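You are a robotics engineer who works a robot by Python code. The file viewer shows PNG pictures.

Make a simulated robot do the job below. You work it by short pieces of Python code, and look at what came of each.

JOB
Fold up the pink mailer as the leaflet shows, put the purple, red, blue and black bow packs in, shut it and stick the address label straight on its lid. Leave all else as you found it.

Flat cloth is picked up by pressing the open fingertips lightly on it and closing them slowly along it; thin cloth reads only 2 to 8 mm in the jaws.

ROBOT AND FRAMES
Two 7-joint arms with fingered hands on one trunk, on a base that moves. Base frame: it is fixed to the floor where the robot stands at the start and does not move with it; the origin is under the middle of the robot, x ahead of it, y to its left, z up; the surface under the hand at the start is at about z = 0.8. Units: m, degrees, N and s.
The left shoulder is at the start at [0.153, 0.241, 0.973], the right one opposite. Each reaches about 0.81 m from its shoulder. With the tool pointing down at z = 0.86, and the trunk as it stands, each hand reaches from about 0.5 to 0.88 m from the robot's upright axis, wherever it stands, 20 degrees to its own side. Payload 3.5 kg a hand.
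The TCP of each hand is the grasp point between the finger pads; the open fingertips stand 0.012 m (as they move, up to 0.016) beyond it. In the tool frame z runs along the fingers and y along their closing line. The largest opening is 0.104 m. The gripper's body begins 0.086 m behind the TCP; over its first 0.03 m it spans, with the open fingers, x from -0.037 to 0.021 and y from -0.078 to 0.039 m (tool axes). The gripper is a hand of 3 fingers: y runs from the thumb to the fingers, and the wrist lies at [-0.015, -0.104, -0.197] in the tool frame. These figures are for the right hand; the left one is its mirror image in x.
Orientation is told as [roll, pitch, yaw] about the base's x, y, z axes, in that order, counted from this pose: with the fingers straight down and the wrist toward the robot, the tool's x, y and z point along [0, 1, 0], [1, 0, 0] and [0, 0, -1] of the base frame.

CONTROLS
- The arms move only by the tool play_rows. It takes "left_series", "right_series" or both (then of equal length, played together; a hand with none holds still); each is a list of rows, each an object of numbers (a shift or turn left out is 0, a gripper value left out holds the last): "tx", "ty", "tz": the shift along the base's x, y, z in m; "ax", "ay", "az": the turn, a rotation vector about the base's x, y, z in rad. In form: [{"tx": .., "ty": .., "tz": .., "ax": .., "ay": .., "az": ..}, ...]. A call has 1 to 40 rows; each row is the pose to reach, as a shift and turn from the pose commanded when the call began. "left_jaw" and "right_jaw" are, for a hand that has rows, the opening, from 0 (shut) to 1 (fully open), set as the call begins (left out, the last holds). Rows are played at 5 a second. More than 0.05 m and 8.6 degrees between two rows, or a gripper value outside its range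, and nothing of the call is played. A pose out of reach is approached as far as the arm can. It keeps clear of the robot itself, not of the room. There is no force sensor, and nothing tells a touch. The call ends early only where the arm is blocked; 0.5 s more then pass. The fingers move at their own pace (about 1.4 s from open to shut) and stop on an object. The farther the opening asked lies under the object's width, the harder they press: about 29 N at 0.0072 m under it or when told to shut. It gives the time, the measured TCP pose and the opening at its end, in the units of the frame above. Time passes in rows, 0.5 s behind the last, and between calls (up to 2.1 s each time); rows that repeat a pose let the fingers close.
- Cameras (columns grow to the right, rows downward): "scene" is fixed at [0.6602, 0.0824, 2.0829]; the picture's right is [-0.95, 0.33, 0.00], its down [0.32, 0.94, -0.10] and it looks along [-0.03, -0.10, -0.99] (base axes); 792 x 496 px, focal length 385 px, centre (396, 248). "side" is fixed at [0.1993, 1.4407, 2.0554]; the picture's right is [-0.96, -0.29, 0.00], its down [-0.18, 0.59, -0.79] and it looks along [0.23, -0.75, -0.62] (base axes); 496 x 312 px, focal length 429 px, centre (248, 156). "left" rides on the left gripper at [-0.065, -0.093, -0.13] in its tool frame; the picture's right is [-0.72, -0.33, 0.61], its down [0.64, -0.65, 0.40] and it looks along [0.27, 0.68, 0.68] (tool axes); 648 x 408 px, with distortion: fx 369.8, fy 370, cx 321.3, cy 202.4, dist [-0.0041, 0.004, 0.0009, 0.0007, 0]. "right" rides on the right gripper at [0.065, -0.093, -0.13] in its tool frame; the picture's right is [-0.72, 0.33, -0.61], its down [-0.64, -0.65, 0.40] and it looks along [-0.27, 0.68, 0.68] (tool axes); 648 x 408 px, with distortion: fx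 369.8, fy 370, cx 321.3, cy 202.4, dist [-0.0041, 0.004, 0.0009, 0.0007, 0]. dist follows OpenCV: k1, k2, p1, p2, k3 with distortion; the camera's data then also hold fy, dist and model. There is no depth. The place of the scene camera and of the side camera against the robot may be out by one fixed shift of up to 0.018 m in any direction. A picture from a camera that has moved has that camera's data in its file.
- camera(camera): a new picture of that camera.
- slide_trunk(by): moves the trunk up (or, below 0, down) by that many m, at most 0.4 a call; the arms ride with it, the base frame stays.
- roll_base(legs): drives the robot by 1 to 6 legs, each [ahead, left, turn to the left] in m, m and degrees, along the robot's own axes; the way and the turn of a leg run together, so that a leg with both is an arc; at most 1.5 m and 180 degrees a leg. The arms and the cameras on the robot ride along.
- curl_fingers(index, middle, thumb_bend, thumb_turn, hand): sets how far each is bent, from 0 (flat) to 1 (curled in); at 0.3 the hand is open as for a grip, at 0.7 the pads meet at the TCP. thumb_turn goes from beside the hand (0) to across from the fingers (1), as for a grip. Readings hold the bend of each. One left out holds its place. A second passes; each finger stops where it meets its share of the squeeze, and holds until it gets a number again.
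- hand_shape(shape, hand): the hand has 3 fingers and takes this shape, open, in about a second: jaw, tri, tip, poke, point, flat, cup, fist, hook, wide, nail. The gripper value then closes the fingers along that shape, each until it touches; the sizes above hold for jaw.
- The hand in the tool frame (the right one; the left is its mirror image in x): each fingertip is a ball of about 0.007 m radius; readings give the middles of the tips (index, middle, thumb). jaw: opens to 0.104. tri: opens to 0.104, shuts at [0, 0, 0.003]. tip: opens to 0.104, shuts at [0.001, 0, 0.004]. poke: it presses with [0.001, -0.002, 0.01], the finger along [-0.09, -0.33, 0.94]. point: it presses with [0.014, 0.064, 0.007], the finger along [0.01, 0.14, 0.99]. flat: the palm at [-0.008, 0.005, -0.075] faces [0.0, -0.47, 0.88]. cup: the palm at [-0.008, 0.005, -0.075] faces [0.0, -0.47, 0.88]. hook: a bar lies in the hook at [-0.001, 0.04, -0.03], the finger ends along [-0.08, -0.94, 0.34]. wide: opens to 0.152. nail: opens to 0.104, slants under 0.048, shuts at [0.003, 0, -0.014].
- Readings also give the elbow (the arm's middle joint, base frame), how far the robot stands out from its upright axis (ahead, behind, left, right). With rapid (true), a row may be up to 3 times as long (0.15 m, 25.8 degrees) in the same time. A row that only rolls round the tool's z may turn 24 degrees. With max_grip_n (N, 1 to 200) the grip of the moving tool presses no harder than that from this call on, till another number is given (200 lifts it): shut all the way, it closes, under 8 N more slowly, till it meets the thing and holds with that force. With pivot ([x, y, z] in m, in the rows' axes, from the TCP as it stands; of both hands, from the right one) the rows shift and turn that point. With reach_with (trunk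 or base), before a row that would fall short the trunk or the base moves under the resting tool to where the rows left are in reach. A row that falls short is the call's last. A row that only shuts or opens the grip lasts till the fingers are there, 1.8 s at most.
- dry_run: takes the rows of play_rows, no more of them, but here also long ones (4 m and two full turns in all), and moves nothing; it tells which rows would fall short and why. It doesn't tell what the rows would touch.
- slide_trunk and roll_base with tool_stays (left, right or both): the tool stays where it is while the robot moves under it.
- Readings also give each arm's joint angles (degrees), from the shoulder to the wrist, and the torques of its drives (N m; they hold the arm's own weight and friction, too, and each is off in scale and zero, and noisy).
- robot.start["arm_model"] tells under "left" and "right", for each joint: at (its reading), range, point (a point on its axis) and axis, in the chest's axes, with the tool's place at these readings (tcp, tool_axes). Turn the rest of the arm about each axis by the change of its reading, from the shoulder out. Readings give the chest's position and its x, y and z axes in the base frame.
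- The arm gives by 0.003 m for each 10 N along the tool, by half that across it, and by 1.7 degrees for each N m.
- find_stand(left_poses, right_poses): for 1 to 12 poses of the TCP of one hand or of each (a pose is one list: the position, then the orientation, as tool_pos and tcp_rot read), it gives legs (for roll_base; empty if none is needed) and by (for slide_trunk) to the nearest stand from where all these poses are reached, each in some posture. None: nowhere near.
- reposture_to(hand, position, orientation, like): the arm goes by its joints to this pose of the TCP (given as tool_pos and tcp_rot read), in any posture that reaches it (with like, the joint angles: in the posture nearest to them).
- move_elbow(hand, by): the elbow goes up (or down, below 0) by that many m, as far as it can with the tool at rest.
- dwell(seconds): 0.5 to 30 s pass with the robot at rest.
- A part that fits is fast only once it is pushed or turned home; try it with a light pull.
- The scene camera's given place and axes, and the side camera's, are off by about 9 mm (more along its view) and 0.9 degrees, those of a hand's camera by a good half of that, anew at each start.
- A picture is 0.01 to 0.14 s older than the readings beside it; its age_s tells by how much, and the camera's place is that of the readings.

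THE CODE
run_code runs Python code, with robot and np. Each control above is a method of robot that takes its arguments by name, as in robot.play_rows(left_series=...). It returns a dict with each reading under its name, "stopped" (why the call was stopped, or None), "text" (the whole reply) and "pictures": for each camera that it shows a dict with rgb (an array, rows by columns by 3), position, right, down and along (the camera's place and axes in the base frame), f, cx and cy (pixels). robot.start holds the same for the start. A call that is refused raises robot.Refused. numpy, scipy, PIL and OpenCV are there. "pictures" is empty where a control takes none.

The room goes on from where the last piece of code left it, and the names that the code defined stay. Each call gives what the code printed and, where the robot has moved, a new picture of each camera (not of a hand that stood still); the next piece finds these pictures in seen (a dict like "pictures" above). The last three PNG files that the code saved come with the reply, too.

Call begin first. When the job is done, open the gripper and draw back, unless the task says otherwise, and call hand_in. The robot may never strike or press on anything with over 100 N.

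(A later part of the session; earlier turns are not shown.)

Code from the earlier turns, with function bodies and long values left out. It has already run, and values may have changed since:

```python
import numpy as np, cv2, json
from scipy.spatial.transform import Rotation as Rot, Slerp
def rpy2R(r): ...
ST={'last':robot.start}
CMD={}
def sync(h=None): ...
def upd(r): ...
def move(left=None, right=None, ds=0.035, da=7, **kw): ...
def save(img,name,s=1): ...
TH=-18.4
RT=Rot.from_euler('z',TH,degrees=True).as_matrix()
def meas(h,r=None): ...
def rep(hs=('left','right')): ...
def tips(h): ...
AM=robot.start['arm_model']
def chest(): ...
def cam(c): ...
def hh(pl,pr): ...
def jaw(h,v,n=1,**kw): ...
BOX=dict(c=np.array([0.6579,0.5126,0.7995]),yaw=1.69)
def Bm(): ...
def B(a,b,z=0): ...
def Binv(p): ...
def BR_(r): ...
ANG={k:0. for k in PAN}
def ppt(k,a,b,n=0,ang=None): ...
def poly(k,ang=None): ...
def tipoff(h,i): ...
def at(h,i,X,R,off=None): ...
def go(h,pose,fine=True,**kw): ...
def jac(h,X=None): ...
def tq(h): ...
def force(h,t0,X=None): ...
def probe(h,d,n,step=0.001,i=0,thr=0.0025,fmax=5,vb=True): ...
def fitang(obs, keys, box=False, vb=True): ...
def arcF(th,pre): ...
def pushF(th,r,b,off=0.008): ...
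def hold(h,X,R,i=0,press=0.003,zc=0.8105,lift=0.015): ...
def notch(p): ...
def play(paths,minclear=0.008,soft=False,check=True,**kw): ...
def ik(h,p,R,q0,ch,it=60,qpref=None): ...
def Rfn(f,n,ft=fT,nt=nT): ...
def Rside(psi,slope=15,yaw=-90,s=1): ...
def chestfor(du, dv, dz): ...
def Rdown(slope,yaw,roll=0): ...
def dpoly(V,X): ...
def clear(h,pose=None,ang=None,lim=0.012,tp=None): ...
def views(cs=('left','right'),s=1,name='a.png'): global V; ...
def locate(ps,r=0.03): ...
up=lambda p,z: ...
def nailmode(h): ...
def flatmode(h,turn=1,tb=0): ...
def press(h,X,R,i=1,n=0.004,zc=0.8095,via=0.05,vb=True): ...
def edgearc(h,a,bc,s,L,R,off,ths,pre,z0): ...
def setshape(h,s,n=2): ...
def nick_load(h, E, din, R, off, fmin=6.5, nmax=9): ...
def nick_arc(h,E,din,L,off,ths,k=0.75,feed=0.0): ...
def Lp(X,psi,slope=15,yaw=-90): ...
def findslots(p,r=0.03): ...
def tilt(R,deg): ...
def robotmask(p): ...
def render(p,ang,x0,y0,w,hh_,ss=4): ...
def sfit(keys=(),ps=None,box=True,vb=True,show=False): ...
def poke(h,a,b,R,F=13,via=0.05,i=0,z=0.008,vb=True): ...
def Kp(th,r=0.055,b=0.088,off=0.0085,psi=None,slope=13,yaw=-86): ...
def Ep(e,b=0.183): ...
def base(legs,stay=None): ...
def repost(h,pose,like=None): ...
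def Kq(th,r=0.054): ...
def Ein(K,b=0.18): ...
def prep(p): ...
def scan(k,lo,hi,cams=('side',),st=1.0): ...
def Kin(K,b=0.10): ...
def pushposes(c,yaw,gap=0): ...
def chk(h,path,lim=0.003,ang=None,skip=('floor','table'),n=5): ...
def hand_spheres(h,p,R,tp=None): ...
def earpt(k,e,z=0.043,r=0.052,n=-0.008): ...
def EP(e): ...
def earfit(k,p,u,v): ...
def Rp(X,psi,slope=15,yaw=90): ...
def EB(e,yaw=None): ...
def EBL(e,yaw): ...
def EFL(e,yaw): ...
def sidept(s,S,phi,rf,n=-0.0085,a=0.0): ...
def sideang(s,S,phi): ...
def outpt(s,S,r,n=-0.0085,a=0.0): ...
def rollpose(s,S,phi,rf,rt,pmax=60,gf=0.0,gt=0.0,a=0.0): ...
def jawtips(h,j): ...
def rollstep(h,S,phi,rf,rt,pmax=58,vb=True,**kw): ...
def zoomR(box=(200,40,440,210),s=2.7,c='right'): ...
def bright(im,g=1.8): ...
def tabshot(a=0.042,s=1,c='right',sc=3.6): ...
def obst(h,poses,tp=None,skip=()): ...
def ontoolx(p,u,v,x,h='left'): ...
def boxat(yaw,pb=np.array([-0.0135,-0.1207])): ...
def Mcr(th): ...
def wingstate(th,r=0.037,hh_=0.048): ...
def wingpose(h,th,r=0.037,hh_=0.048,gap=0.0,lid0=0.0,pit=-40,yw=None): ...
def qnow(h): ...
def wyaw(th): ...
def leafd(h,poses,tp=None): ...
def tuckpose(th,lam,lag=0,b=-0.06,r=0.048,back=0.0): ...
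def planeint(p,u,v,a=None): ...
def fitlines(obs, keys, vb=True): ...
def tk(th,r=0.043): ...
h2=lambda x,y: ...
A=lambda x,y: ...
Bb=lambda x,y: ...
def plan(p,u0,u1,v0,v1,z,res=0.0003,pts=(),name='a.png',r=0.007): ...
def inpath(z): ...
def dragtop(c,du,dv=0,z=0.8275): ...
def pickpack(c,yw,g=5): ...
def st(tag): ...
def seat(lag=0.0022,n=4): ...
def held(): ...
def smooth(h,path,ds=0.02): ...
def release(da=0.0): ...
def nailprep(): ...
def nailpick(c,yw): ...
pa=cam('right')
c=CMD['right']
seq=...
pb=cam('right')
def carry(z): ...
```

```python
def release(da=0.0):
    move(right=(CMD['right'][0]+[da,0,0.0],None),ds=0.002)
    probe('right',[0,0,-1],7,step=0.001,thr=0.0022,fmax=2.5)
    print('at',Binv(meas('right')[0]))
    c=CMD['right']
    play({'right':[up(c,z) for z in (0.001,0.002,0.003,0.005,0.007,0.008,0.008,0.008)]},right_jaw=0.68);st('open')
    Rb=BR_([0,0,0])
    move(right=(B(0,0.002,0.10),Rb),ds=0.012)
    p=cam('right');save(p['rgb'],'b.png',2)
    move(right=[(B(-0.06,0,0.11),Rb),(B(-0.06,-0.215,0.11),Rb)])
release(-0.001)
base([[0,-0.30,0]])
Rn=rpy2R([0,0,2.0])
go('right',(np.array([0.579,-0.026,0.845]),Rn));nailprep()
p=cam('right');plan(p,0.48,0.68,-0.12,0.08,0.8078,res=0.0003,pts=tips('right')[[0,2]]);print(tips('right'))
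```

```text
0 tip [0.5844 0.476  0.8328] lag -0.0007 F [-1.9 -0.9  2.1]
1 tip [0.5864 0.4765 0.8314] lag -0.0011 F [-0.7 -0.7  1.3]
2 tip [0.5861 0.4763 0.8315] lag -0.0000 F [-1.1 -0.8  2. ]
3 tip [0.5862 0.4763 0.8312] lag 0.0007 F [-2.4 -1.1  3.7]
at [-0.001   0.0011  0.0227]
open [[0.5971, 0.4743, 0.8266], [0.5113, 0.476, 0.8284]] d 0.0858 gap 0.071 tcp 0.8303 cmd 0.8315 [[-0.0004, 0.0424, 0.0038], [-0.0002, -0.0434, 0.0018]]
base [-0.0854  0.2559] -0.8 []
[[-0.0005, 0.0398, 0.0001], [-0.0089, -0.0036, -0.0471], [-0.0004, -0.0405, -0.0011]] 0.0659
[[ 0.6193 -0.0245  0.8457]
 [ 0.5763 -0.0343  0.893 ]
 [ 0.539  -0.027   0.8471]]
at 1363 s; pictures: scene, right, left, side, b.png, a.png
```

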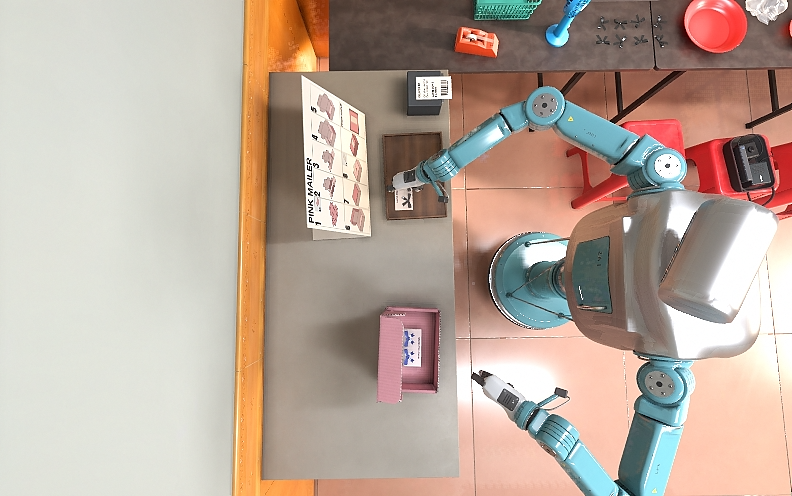

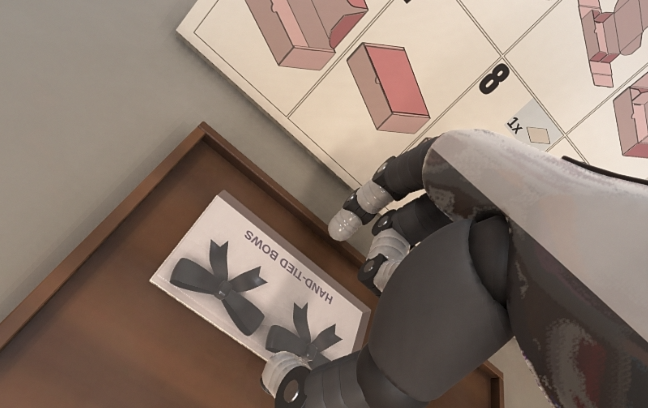

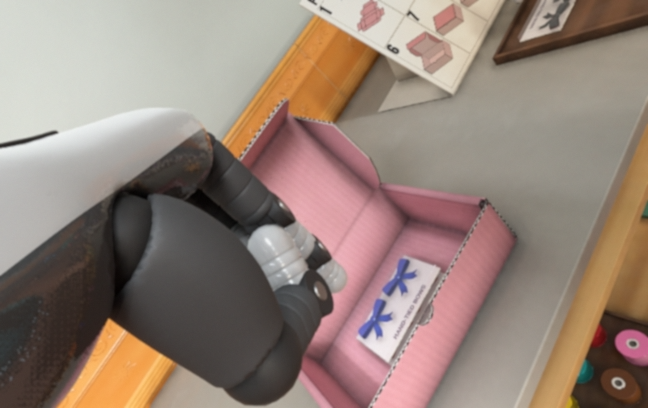

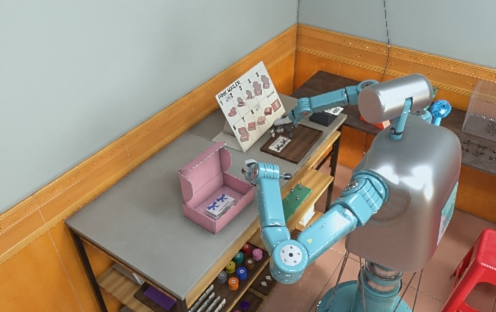

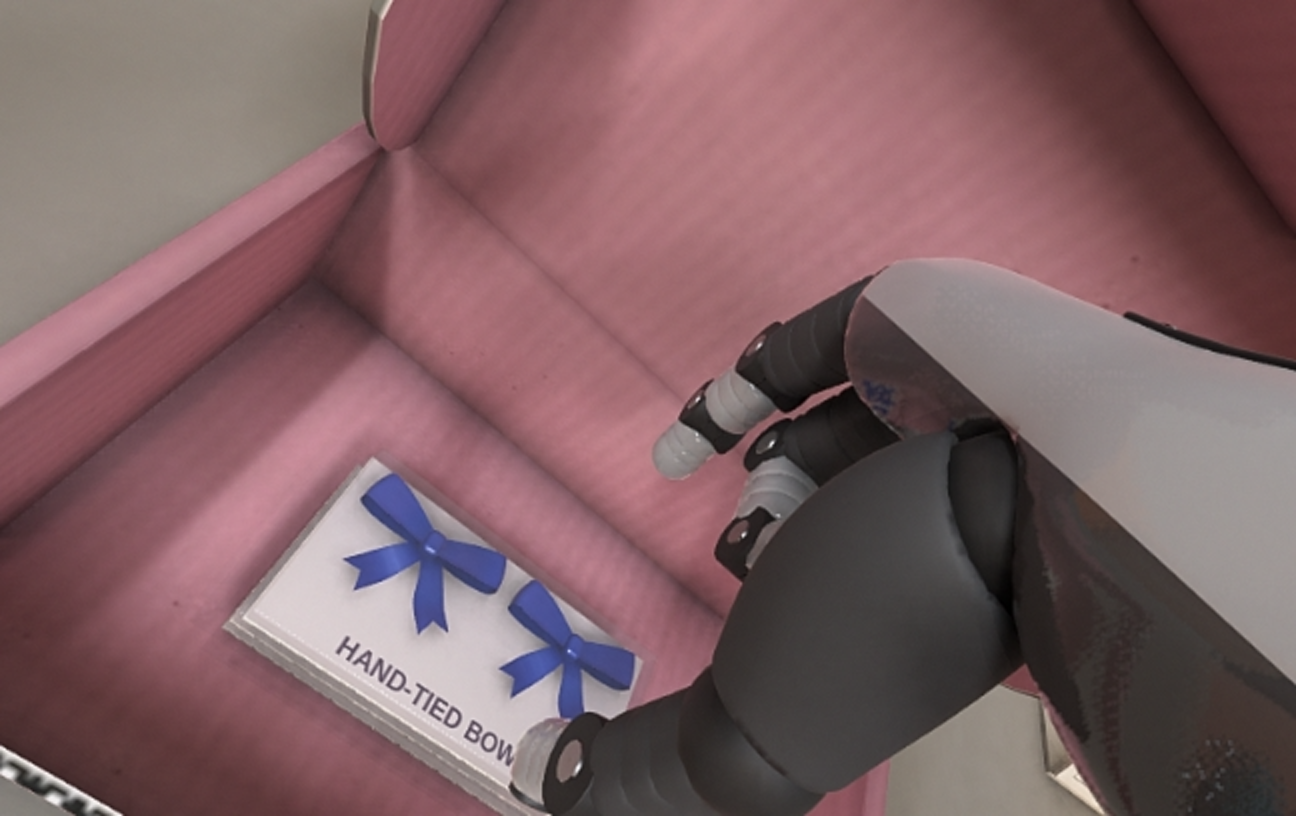

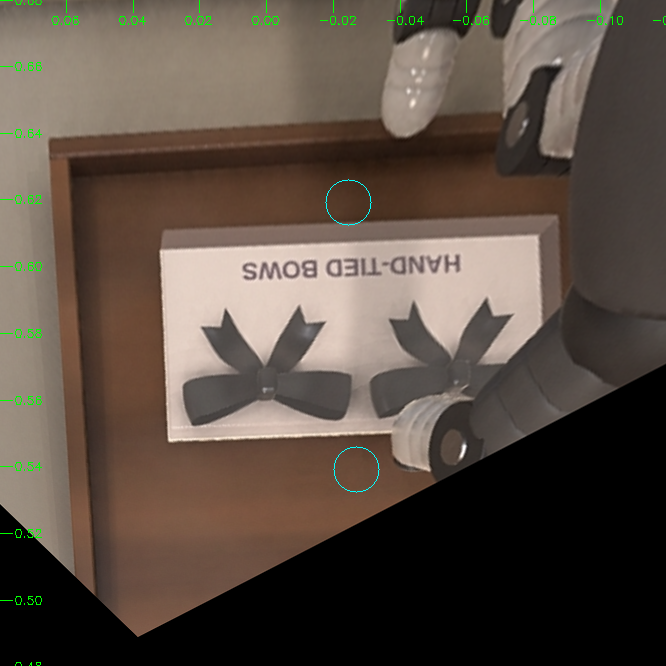

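```python
nailpick([0.5775,-0.0265],2.2)
```

```text
down [[0.6159, -0.0272, 0.8168], [0.5356, -0.0303, 0.8178]] d 0.0803 gap 0.0659 tcp 0.8168 cmd 0.8137 [[-0.0005, 0.0398, 0.0001], [-0.0004, -0.0405, -0.0011]]
[-3.2 -0.4  8.1]
0.6 [[0.612, -0.0253, 0.8157], [0.5427, -0.0277, 0.8181]] d 0.0693 gap 0.0649 tcp 0.8149 cmd 0.8124 [[0.0007, 0.035, -0.0007], [0.001, -0.0343, -0.0033]]
0.565 [[0.612, -0.0253, 0.8157], [0.5427, -0.0277, 0.8181]] d 0.0693 gap 0.0649 tcp 0.8149 cmd 0.8124 [[0.0007, 0.035, -0.0007], [0.001, -0.0343, -0.0033]]
shut [[0.612, -0.0253, 0.8157], [0.5427, -0.0277, 0.8181]] d 0.0693 gap 0.0649 tcp 0.8149 cmd 0.8124 [[0.0007, 0.035, -0.0007], [0.001, -0.0343, -0.0033]]
lift [[0.6124, -0.0249, 0.8191], [0.5436, -0.0278, 0.8203]] d 0.0689 gap 0.0649 tcp 0.8183 cmd 0.8200 [[0.0007, 0.035, -0.0007], [0.0007, -0.0339, -0.0021]]
shake [[0.6099, -0.0253, 0.8205], [0.541, -0.0281, 0.8217]] d 0.0689 gap 0.0649 tcp 0.8197 cmd 0.8200 [[0.0007, 0.035, -0.0007], [0.0007, -0.0339, -0.0021]]
at 1372 s; pictures: scene, right, side, b.png
```

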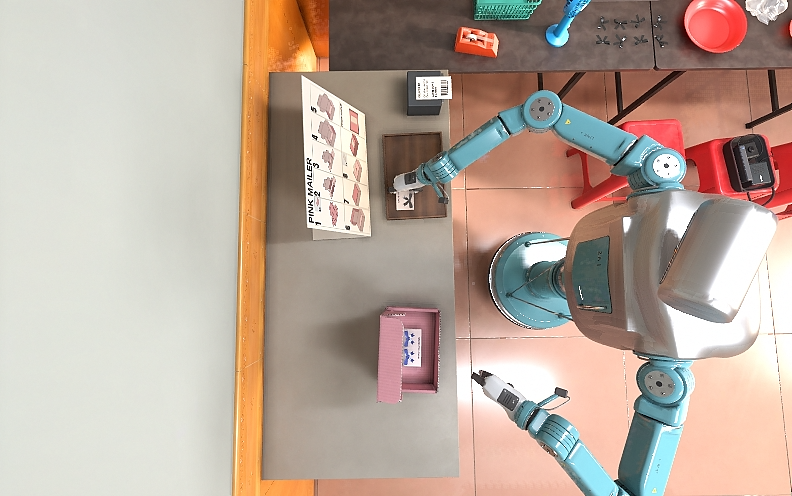

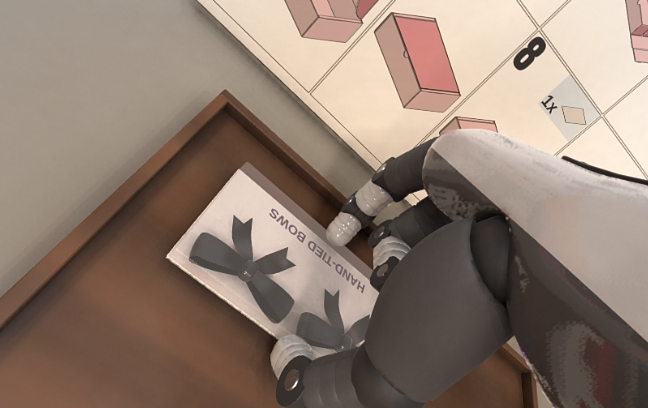

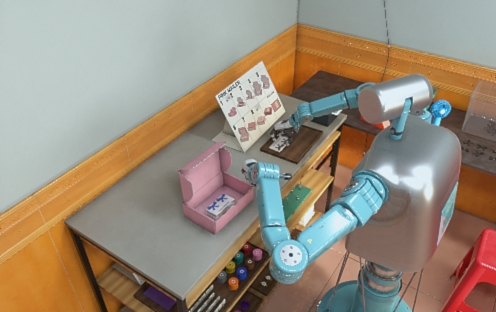

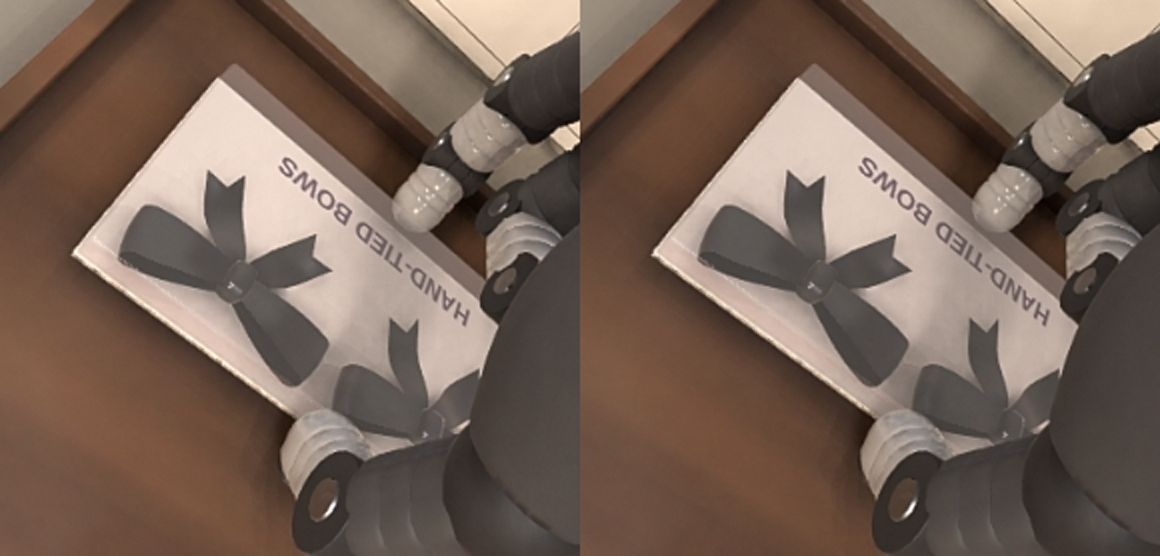

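```python
def carry(z):
    Rb=BR_([0,0,0])
    bv=(RT.T@[*ST['last']['robot x, y, heading'][:2],0])[1]
    dv=0.555-bv
    smooth('right',[(np.r_[CMD['right'][0][:2],0.84],CMD['right'][1]),(np.array([0.52,0.245-dv,0.84]),rpy2R([0,0,0]))],ds=0.012);held()
    base([[0,dv,0]]);held()
    path=[(B(-0.05,-0.225,0.04),Rb),(B(-0.05,-0.225,0.102),Rb),(B(-0.045,0,0.102),Rb),(B(0.0,0,0.097),Rb),(B(-0.002,0.001,z+0.012),Rb)]
    assert chk('right',path,lim=0.01)
    smooth('right',path,ds=0.025);held()
    go('right',(B(-0.002,0.001,z+0.003),Rb),ds=0.004);held()
    p=cam('right');save(p['rgb'],'a.png',2)
carry(0.037)
```

```text
base [-0.0794  0.5531] -1.1 []
right contacts {} | every row is in reach
at 1384 s; pictures: scene, right, left, side, a.png
```

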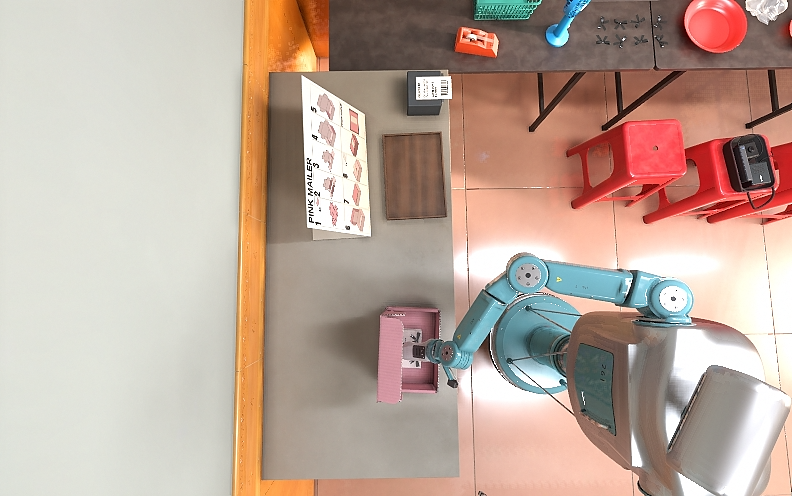

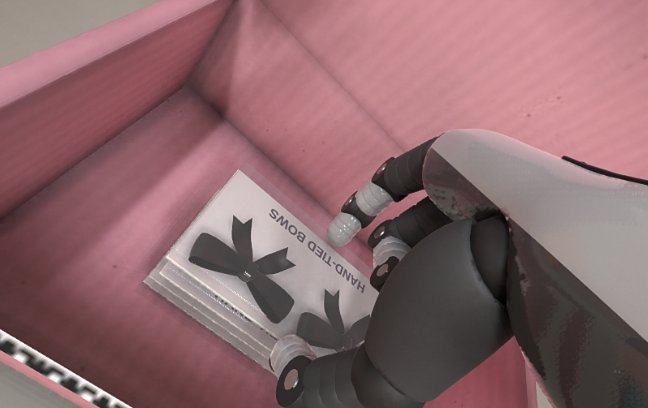

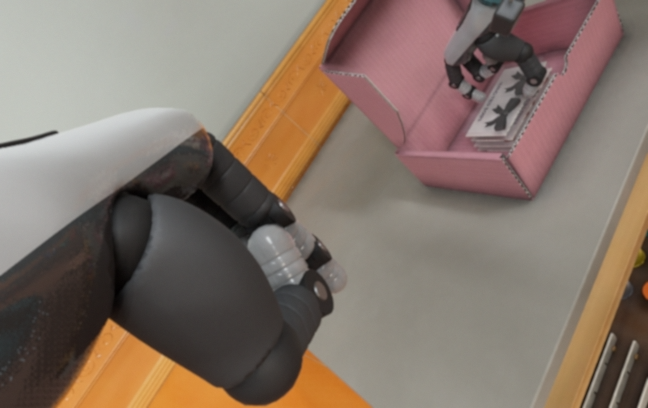

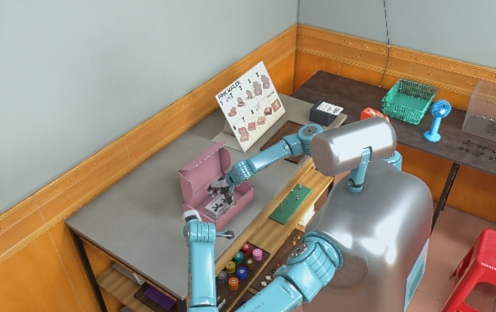

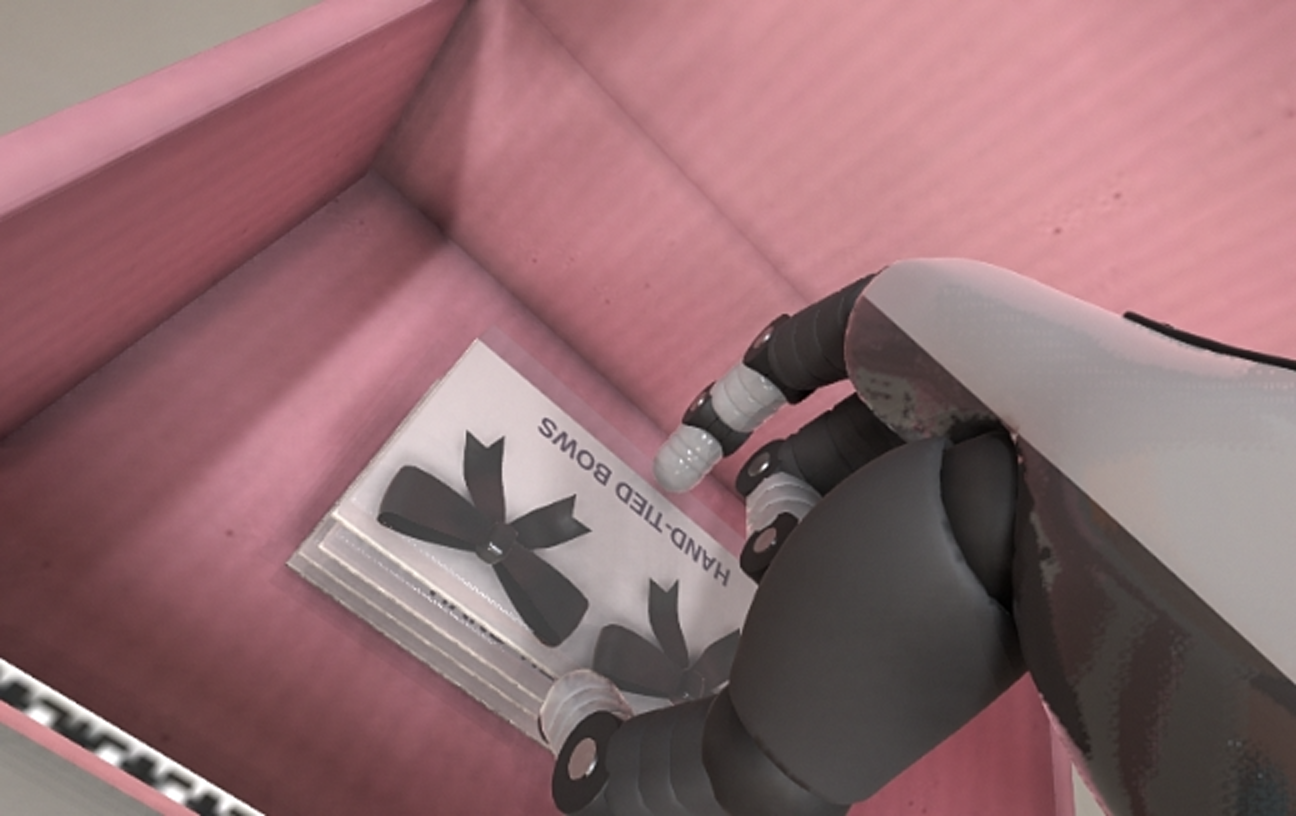

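```python
release(0.0)
jaw('right',0.7,n=2,max_grip_n=200)
setshape('right','jaw')
views();print(BOX,ANG)
```

```text
0 tip [0.588 0.477 0.841] lag 0.0001 F [-1.2 -0.2  1.3]
1 tip [0.588  0.4754 0.8406] lag 0.0007 F [-0.6  0.2  0.5]
2 tip [0.5871 0.4761 0.841 ] lag 0.0021 F [-0.8 -0.1  1.3]
3 tip [0.5884 0.4756 0.8406] lag 0.0027 F [-1.1 -0.3  2. ]
at [-0.0014  0.0009  0.0383]
open [[0.5955, 0.4744, 0.8437], [0.5099, 0.4755, 0.8439]] d 0.0856 gap 0.0706 tcp 0.8463 cmd 0.8455 [[0.0004, 0.0424, 0.0027], [-0.0002, -0.0432, 0.0023]]
right jaw [0.32, 0.3, 0.35, 0.98] [[0.0061, 0.0537, 0.0042], [-0.0108, 0.059, 0.0043], [-0.0006, -0.0596, 0.0015]]
{'c': array([0.5548, 0.4747, 0.8015]), 'yaw': np.float64(-1.1793873976299194)} {'floor': 0.0, 'F': np.float64(88.87763916454172), 'K': 88, 'lid': np.float64(-3.947608294060951), 'tuck': np.float64(67.85258128976453), 'eFL': 90, 'eKL': 90, 'SL': 90, 'TL': 90.0, 'IL': 90.0, 'wL': np.float64(90.97608104568349), 'eFR': 90, 'eKR': 90, 'SR': 90, 'TR': 90.0, 'IR': 90.0, 'wR': np.float64(91.36185738384492)}
at 1394 s; pictures: scene, right, side, b.png, a.png
```

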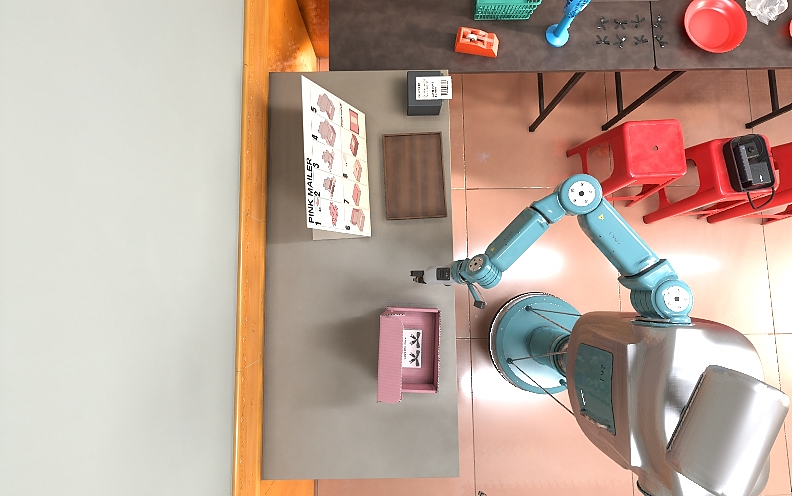

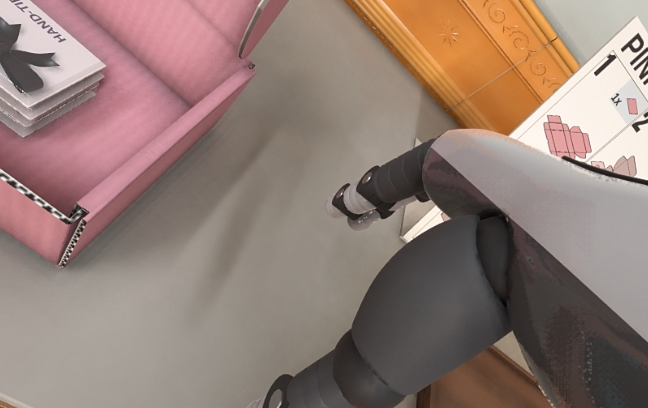

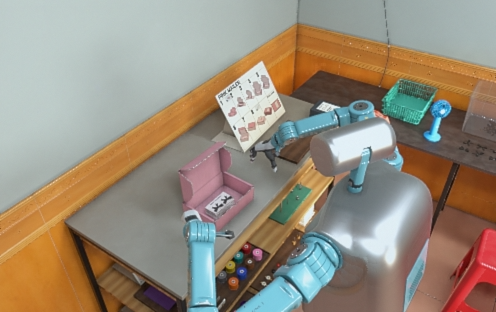

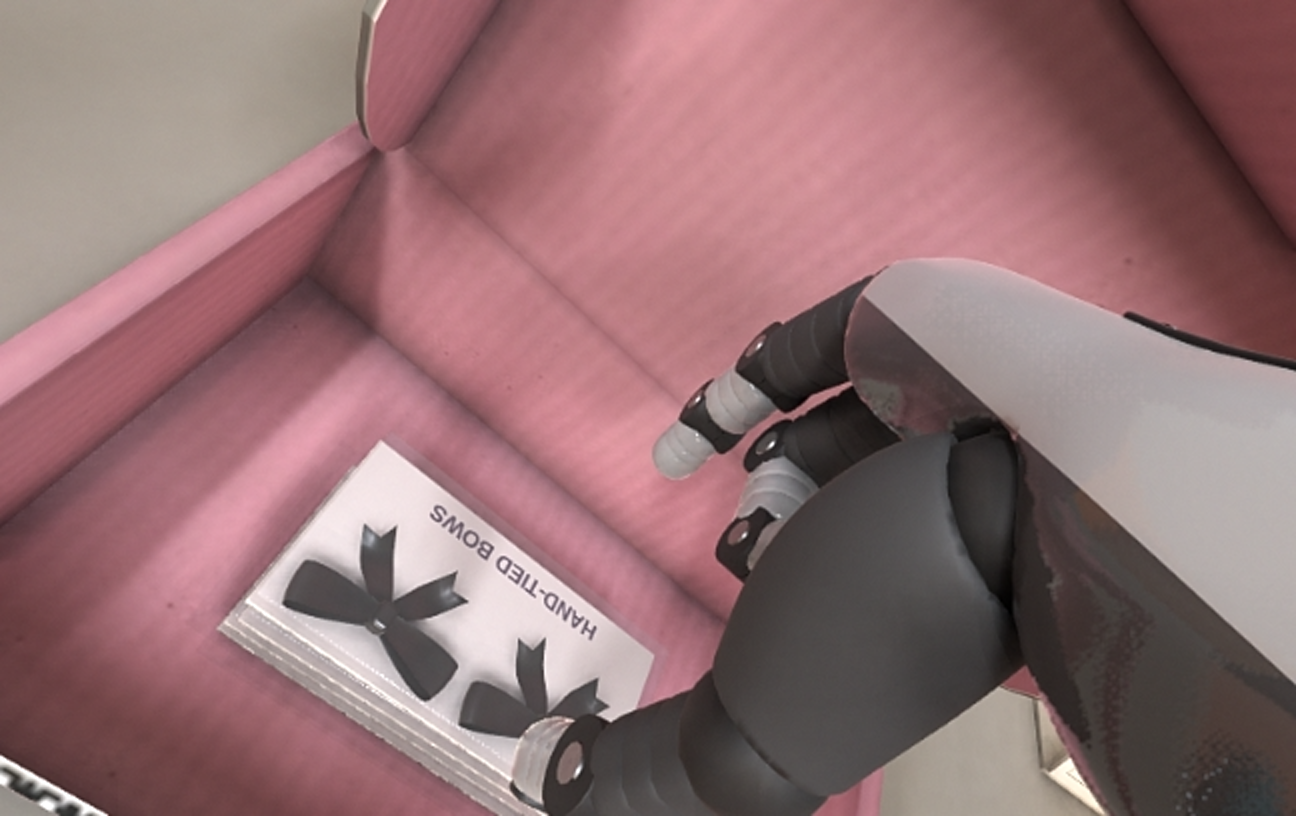

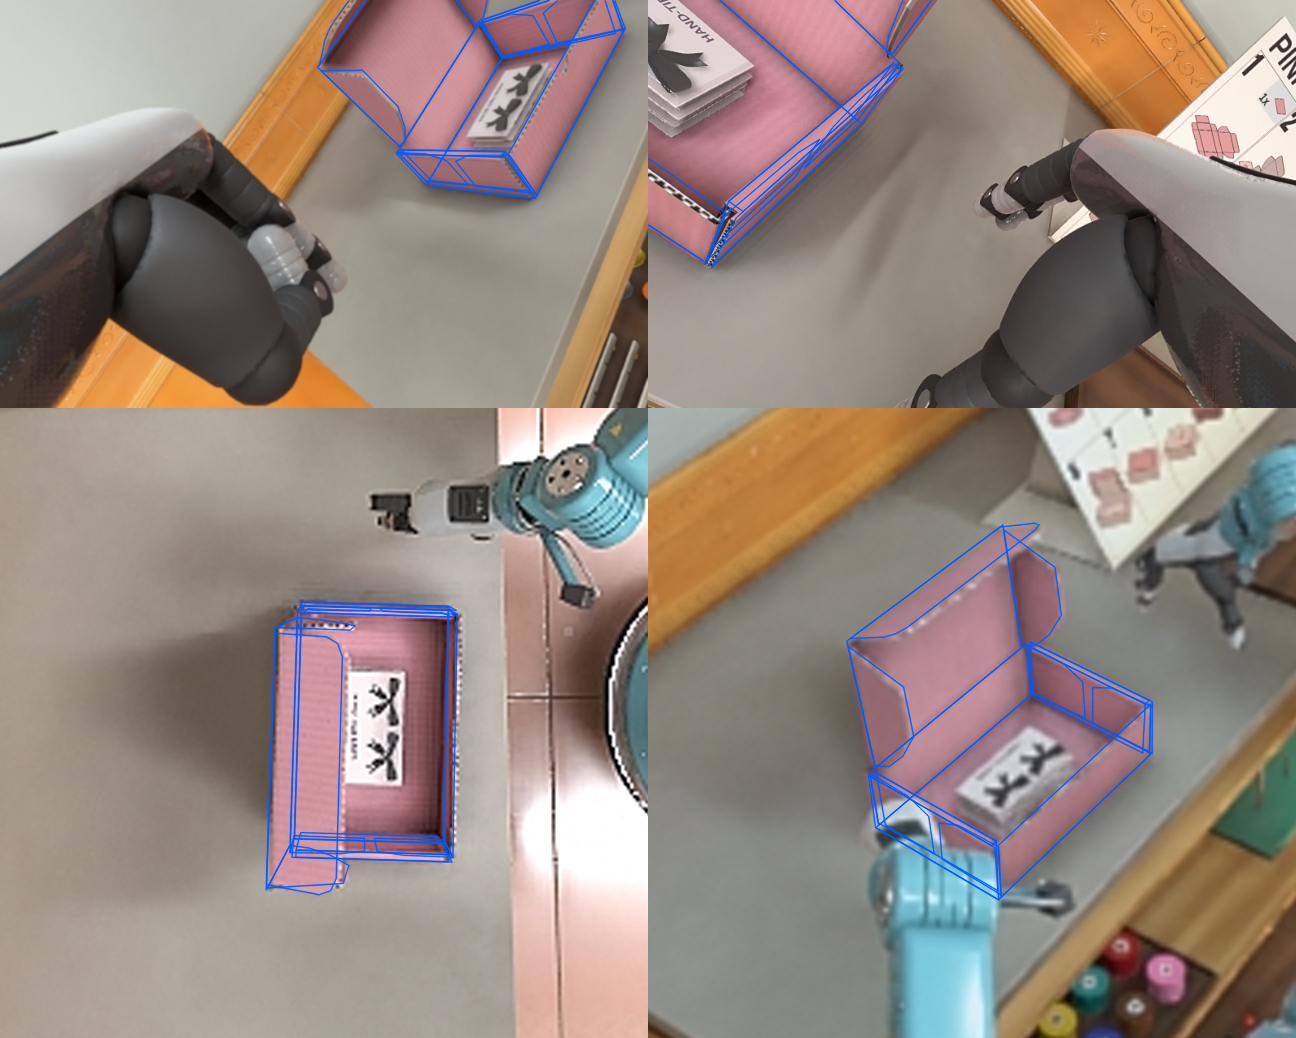

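```python
BOX['c']=np.array([0.5558,0.4760,0.8015])
def A_(phi,tau=70,**k): return {**ANG,'lid':180-ANG['K']-phi,'tuck':tau,**k}
def lidpose(phi,s,pitch,j=1.0,b=0.0,n=0.0085,yaw=0):
    tp=jawtips('right',j);off=tp[:2].mean(0)
    return at('right',0,ppt('lid',0.306-s,b,-n,A_(phi)),BR_([0,pitch,yaw]),off)
sched=lambda phi:(np.interp(phi,[30,60,96],[0.04,0.03,0.024]),np.interp(phi,[30,60,96],[-22,-10,-2]))
Lh=at('left',0,B(0.02,0.1225,0.081),BR_([0,-35,-70]))
print(ST['last']['left_fingertips'])
for phi in (96,85,75,60,45,35,30):
    s,pt=sched(phi);P=lidpose(phi,s,pt)
    print(phi,Binv(P[0]).round(3),'R',clear('right',P,A_(phi),0.012,tp=jawtips('right',1.0)),'| L',clear('left',Lh,A_(phi),0.006),'hh %.3f'%hh(Lh,P))
def chest_at(u,v,hd,dz=0):
    x,y,h0=ST['last']['robot x, y, heading'];b0=RT.T@[x,y,0];h0=h0-TH
    cp,cR=chest();Rz=Rot.from_euler('z',hd-h0,degrees=True).as_matrix()
    return np.array([u,v,dz])+Rz@(cp-b0),Rz@cR
def backpose(lean=10,yaw=-90,j=1.0,z=0.04,b=0.0):
    R=Rot.from_rotvec(Bm()@[0,1,0]*np.radians(lean)).as_matrix()@BR_([0,0,yaw])
    tp=jawtips('left',j);off=(tp[0]+tp[2])/2
    return at('left',0,B(0.0795+z*0.035+0.0085,b,z),R,off)
for lean in (0,10,20):
    Pb=backpose(lean);print(lean,clear('left',Pb,A_(33),0.02,tp=jawtips('left',1)),[round(hh(Pb,lidpose(f,0.04,-25,0.6)),3) for f in (33,20,0)])
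```

```text
[[-0.0013, 0.0009, 0.003], [0.009, -0.0043, -0.0466], [-0.0064, -0.0031, -0.0408]]
96 [0.044 0.002 0.203] R ['lid-idx12 -7', 'tuck-mid17 -8'] | L ['SL-idx13 1', 'TL-idx13 0', 'IL-idx13 2', 'wL-mid16 -3'] hh 0.128
85 [0.019 0.002 0.2  ] R ['lid-mid17 -6', 'tuck-mid17 -6'] | L ['SL-idx13 1', 'TL-idx13 0', 'IL-idx13 2', 'wL-mid16 -3'] hh 0.123
75 [-0.002  0.002  0.194] R ['lid-mid17 -5', 'tuck-mid17 -5'] | L ['SL-idx13 1', 'TL-idx13 0', 'IL-idx13 2', 'wL-mid16 -4'] hh 0.116
60 [-0.032  0.003  0.177] R ['lid-mid17 -0', 'tuck-mid17 -0'] | L ['SL-idx13 1', 'TL-idx13 0', 'IL-idx13 2', 'wL-mid16 -4'] hh 0.109
45 [-0.055  0.002  0.15 ] R ['lid-mid19 0', 'tuck-mid17 5'] | L ['lid-mid16 -3', 'SL-idx13 1', 'TL-idx13 0', 'IL-idx13 2', 'wL-mid16 -3'] hh 0.105
35 [-0.066  0.002  0.129] R ['lid-mid19 0', 'tuck-mid17 10'] | L ['lid-idx10 4', 'SL-idx13 1', 'TL-idx13 0', 'IL-idx13 2', 'wL-idx12 1'] hh 0.105
30 [-0.07   0.002  0.118] R ['lid-mid19 0'] | L ['lid-idx11 3', 'SL-idx13 1', 'TL-idx13 0', 'IL-idx13 2', 'wL-idx12 1'] hh 0.106
0 ['K-idx11 -7', 'lid-idx11 -6'] [np.float64(0.056), np.float64(0.068), np.float64(0.085)]
10 ['K-idx13 -3', 'lid-idx11 -1'] [np.float64(0.07), np.float64(0.084), np.float64(0.093)]
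20 ['K-idx13 -2', 'lid-idx11 4'] [np.float64(0.085), np.float64(0.099), np.float64(0.099)]
at 1394 s; pictures: none, as the robot has not moved
```

```python
def mind(h,pose,angs,keys=('lid','wL','tuck'),tp=None,excl=()):
    L=hand_spheres(h,*pose,tp=tp);L=np.delete(L,list(excl),0)
    return min((dpoly(poly(k,a),L[:,:3])-L[:,3]-0.001).min() for a in angs for k in keys)
angs=[A_(f) for f in (96,80,65,50,40,30)]
res=[]
for yaw in (-80,-60,-45,-30,-15):
  for pitch in (-50,-35,-20,-5):
    for out in (0,15,30):
        R=Rot.from_rotvec(Bm()@[-1,0,0]*np.radians(out)).as_matrix()@BR_([0,pitch,yaw])
        P=at('left',0,B(0.02,0.1225,0.081),R)
        res.append((round(mind('left',P,angs,excl=(12,13)),4),yaw,pitch,out,Binv(P[0]+R@[0.015,-0.104,-0.197]).round(2).tolist(),(Bm().T@R@[0.09,-0.33,0.94]).round(2).tolist()))
res.sort(reverse=True)
for r in res:
    if r[0]>0.004: print(r)
```

```text
(np.float64(0.021), -80, -50, 30, [-0.0, 0.34, 0.01], [0.18, -0.85, -0.5])
(np.float64(0.0193), -60, -50, 30, [-0.08, 0.32, 0.02], [0.33, -0.77, -0.54])
(np.float64(0.0176), -45, -50, 30, [-0.12, 0.29, 0.04], [0.42, -0.68, -0.59])
(np.float64(0.016), -80, -35, 30, [0.0, 0.35, 0.07], [0.14, -0.7, -0.71])
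(np.float64(0.0158), -80, -50, 15, [-0.0, 0.35, 0.07], [0.18, -0.69, -0.7])
(np.float64(0.0149), -60, -35, 30, [-0.07, 0.33, 0.08], [0.21, -0.64, -0.74])
(np.float64(0.0141), -45, -35, 30, [-0.11, 0.31, 0.09], [0.25, -0.59, -0.77])
(np.float64(0.0139), -60, -50, 15, [-0.08, 0.33, 0.08], [0.33, -0.6, -0.73])
(np.float64(0.0137), -30, -50, 30, [-0.16, 0.25, 0.06], [0.48, -0.58, -0.65])
(np.float64(0.0133), -30, -35, 30, [-0.15, 0.27, 0.11], [0.28, -0.53, -0.8])
(np.float64(0.012), -45, -50, 15, [-0.12, 0.3, 0.08], [0.42, -0.51, -0.75])
(np.float64(0.0108), -15, -20, 30, [-0.14, 0.25, 0.18], [0.03, -0.43, -0.9])
(np.float64(0.0102), -15, -35, 30, [-0.17, 0.23, 0.14], [0.28, -0.46, -0.84])
(np.float64(0.0101), -30, -20, 30, [-0.12, 0.28, 0.16], [0.05, -0.44, -0.9])
(np.float64(0.0097), -30, -50, 15, [-0.16, 0.26, 0.1], [0.48, -0.39, -0.78])
(np.float64(0.0097), -45, -20, 30, [-0.09, 0.31, 0.15], [0.07, -0.45, -0.89])
(np.float64(0.0096), -60, -20, 30, [-0.05, 0.33, 0.14], [0.08, -0.47, -0.88])
(np.float64(0.0086), -60, -35, 15, [-0.07, 0.33, 0.13], [0.21, -0.43, -0.88])
(np.float64(0.0084), -15, -5, 30, [-0.09, 0.26, 0.22], [-0.22, -0.35, -0.91])
(np.float64(0.0077), -45, -35, 15, [-0.11, 0.3, 0.14], [0.25, -0.37, -0.89])
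(np.float64(0.0077), -60, -50, 0, [-0.08, 0.32, 0.13], [0.33, -0.39, -0.86])
(np.float64(0.0068), -30, -35, 15, [-0.15, 0.26, 0.15], [0.28, -0.3, -0.91])
(np.float64(0.0067), -15, -50, 30, [-0.19, 0.21, 0.09], [0.51, -0.47, -0.72])
(np.float64(0.0064), -30, -5, 30, [-0.08, 0.28, 0.21], [-0.17, -0.31, -0.94])
(np.float64(0.0062), -15, -50, 15, [-0.19, 0.21, 0.11], [0.51, -0.26, -0.82])
(np.float64(0.006), -15, -35, 15, [-0.17, 0.21, 0.16], [0.28, -0.23, -0.93])
(np.float64(0.0057), -45, -50, 0, [-0.12, 0.29, 0.13], [0.42, -0.3, -0.86])
(np.float64(0.0052), -80, -35, 15, [0.0, 0.34, 0.13], [0.14, -0.49, -0.86])
(np.float64(0.0051), -80, -20, 30, [0.01, 0.34, 0.13], [0.09, -0.49, -0.86])
(np.float64(0.0051), -80, -50, 0, [-0.0, 0.34, 0.13], [0.18, -0.48, -0.86])
(np.float64(0.0048), -45, -5, 30, [-0.05, 0.3, 0.2], [-0.11, -0.28, -0.95])
(np.float64(0.0042), -15, -20, 15, [-0.14, 0.22, 0.21], [0.03, -0.18, -0.98])
at 1394 s; pictures: none, as the robot has not moved
```

```python
RLh=Rot.from_rotvec(Bm()@[-1,0,0]*np.radians(15)).as_matrix()@BR_([0,-35,-55])
Lh=at('left',0,B(0.02,0.1225,0.081),RLh)
Lps=[Lh,backpose(10,-87)]
Rps=[lidpose(96,0.024,-2),lidpose(60,0.03,-10),lidpose(30,0.04,-22),lidpose(22,0.04,-25,0.6),lidpose(0,0.03,-25,0.6)]
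def score(u,v,hd,dz):
    ch=chest_at(u,v,hd,dz);out=[]
    for h,PS in (('left',Lps),('right',Rps)):
        q=qnow(h);rg=np.array(AM[h]['range'])
        for P in PS:
            q,e=ik(h,*P,q,ch,it=25);m=np.minimum(q-rg[:,0],rg[:,1]-q).min()
            out.append((round(e,1),int(m),int(q[3])))
    return out
for st_ in [(0.0,0.5,0,0),(0.05,0.55,-10,0),(0.0,0.66,-22,0),(0.04,0.68,-22,0),(0.02,0.76,-32,0),(0.06,0.78,-35,0)]:
    print(st_,score(*st_))
```

```text
(0.0, 0.5, 0, 0) [(np.float64(0.0), 43, 84), (np.float64(41.8), 9, 11), (np.float64(0.0), 37, 87), (np.float64(0.0), 29, 112), (np.float64(0.0), 17, 121), (np.float64(0.0), 16, 119), (np.float64(0.0), 13, 118)]
(0.05, 0.55, -10, 0) [(np.float64(0.0), 36, 107), (np.float64(0.0), 26, 28), (np.float64(0.0), 35, 94), (np.float64(0.0), 25, 118), (np.float64(0.0), 15, 128), (np.float64(0.0), 16, 126), (np.float64(0.0), 13, 125)]
(0.0, 0.66, -22, 0) [(np.float64(0.0), 38, 105), (np.float64(19.1), 9, 11), (np.float64(0.0), 27, 69), (np.float64(0.0), 40, 102), (np.float64(0.0), 27, 116), (np.float64(0.0), 29, 114), (np.float64(0.0), 29, 114)]
(0.04, 0.68, -22, 0) [(np.float64(0.0), 31, 112), (np.float64(3.7), 9, 11), (np.float64(0.0), 36, 84), (np.float64(0.0), 30, 113), (np.float64(0.0), 17, 126), (np.float64(0.0), 20, 123), (np.float64(0.0), 20, 123)]
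(0.02, 0.76, -32, 0) [(np.float64(0.0), 32, 111), (np.float64(14.6), 9, 11), (np.float64(0.0), 24, 59), (np.float64(0.0), 43, 96), (np.float64(0.0), 32, 111), (np.float64(0.0), 34, 109), (np.float64(0.0), 33, 110)]
(0.06, 0.78, -35, 0) [(np.float64(0.0), 25, 118), (np.float64(0.0), 29, 31), (np.float64(0.0), 29, 69), (np.float64(0.0), 41, 102), (np.float64(0.0), 26, 117), (np.float64(0.0), 29, 114), (np.float64(0.0), 28, 115)]
at 1394 s; pictures: none, as the robot has not moved
```

```python
Lps=[Lh,backpose(7,-87)]
for st_ in [(0.08,0.55,-10,0),(0.08,0.55,-10,-0.06),(0.09,0.6,-15,0),(0.07,0.6,-15,-0.06),(0.09,0.7,-28,0),(0.08,0.7,-28,-0.06),(0.07,0.62,-22,-0.04)]:
    print(st_,[(float(a),b,c) for a,b,c in score(*st_)])
```

```text
(0.08, 0.55, -10, 0) [(0.0, 30, 113), (0.0, 38, 56), (0.0, 36, 102), (0.0, 18, 125), (0.0, 10, 133), (0.0, 11, 131), (0.0, 7, 129)]
(0.08, 0.55, -10, -0.06) [(0.0, 21, 122), (0.0, 38, 61), (0.0, 34, 99), (0.0, 19, 124), (0.0, 6, 137), (0.0, 8, 135), (0.0, 7, 136)]
(0.09, 0.6, -15, 0) [(0.0, 24, 119), (0.0, 39, 61), (0.0, 39, 103), (0.0, 16, 127), (0.0, 6, 137), (0.0, 9, 134), (0.0, 10, 133)]
(0.07, 0.6, -15, -0.06) [(0.0, 19, 124), (0.0, 35, 58), (0.0, 38, 95), (0.0, 21, 122), (0.0, 6, 137), (0.0, 8, 135), (0.0, 7, 136)]
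(0.09, 0.7, -28, 0) [(0.0, 19, 124), (0.0, 42, 63), (0.0, 36, 92), (0.0, 24, 119), (0.0, 12, 131), (0.0, 14, 129), (0.0, 14, 129)]
(0.08, 0.7, -28, -0.06) [(0.0, 12, 131), (0.0, 39, 64), (0.0, 35, 86), (0.0, 27, 116), (0.0, 10, 133), (0.0, 12, 131), (0.0, 10, 133)]
(0.07, 0.62, -22, -0.04) [(0.0, 17, 126), (0.0, 49, 66), (0.0, 31, 89), (0.0, 26, 117), (0.0, 12, 131), (0.0, 14, 129), (0.0, 13, 130)]
at 1394 s; pictures: none, as the robot has not moved
```

```python
pl=(B(-0.03,0.26,0.16),RLh);pr=(B(-0.06,-0.2,0.2),BR_([0,-10,0]))
print(chk('left',[pl],lim=0.02),chk('right',[pr],lim=0.02))
move(left=pl,right=pr)
def baseto(u,v,hd,stay=None):
    x,y,h0=ST['last']['robot x, y, heading'];b0=(RT.T@[x,y,0])[:2];h0=h0-TH
    d=Rot.from_euler('z',-h0,degrees=True).apply(np.r_[np.array([u,v])-b0,0])
    legs=[[float(d[0]),float(d[1]),0]]
    if abs(hd-h0)>1: legs.append([0,0,float(hd-h0)])
    return base(legs,stay)
baseto(0.06,0.62,-22,'both')
upd(robot.slide_trunk(by=-0.04,tool_stays='both'));sync();rep()
views()
```

```text
left contacts {} | every row is in reach
right contacts {} | every row is in reach
True True
base [0.0625 0.6174] -21.9 []
left pos [0.5301 0.7376 0.9643] rpy [-12.1 -46.8 -48.2] gap 0.0001 err [0. 0. 0.] aerr [0. 0. 0.] 
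   q [-41.6, 49.6, 41.4, 138.5, 121.6, -22.7, -51.9] elb [0.1998 1.0844 1.0046] bend [0.71, 0.93, 1.0, 1.0]
right pos [0.4935 0.2791 1.0023] rpy [-0.1 -9.8 -1.3] gap 0.0961 err [0. 0. 0.] aerr [0. 0. 0.] 
   q [114.3, 54.9, -95.3, 125.0, 60.4, -62.0, 59.5] elb [0.1476 0.077  1.1749] bend [0.31, 0.3, 0.35, 0.97]
at 1407 s; pictures: scene, right, left, side, a.png
```

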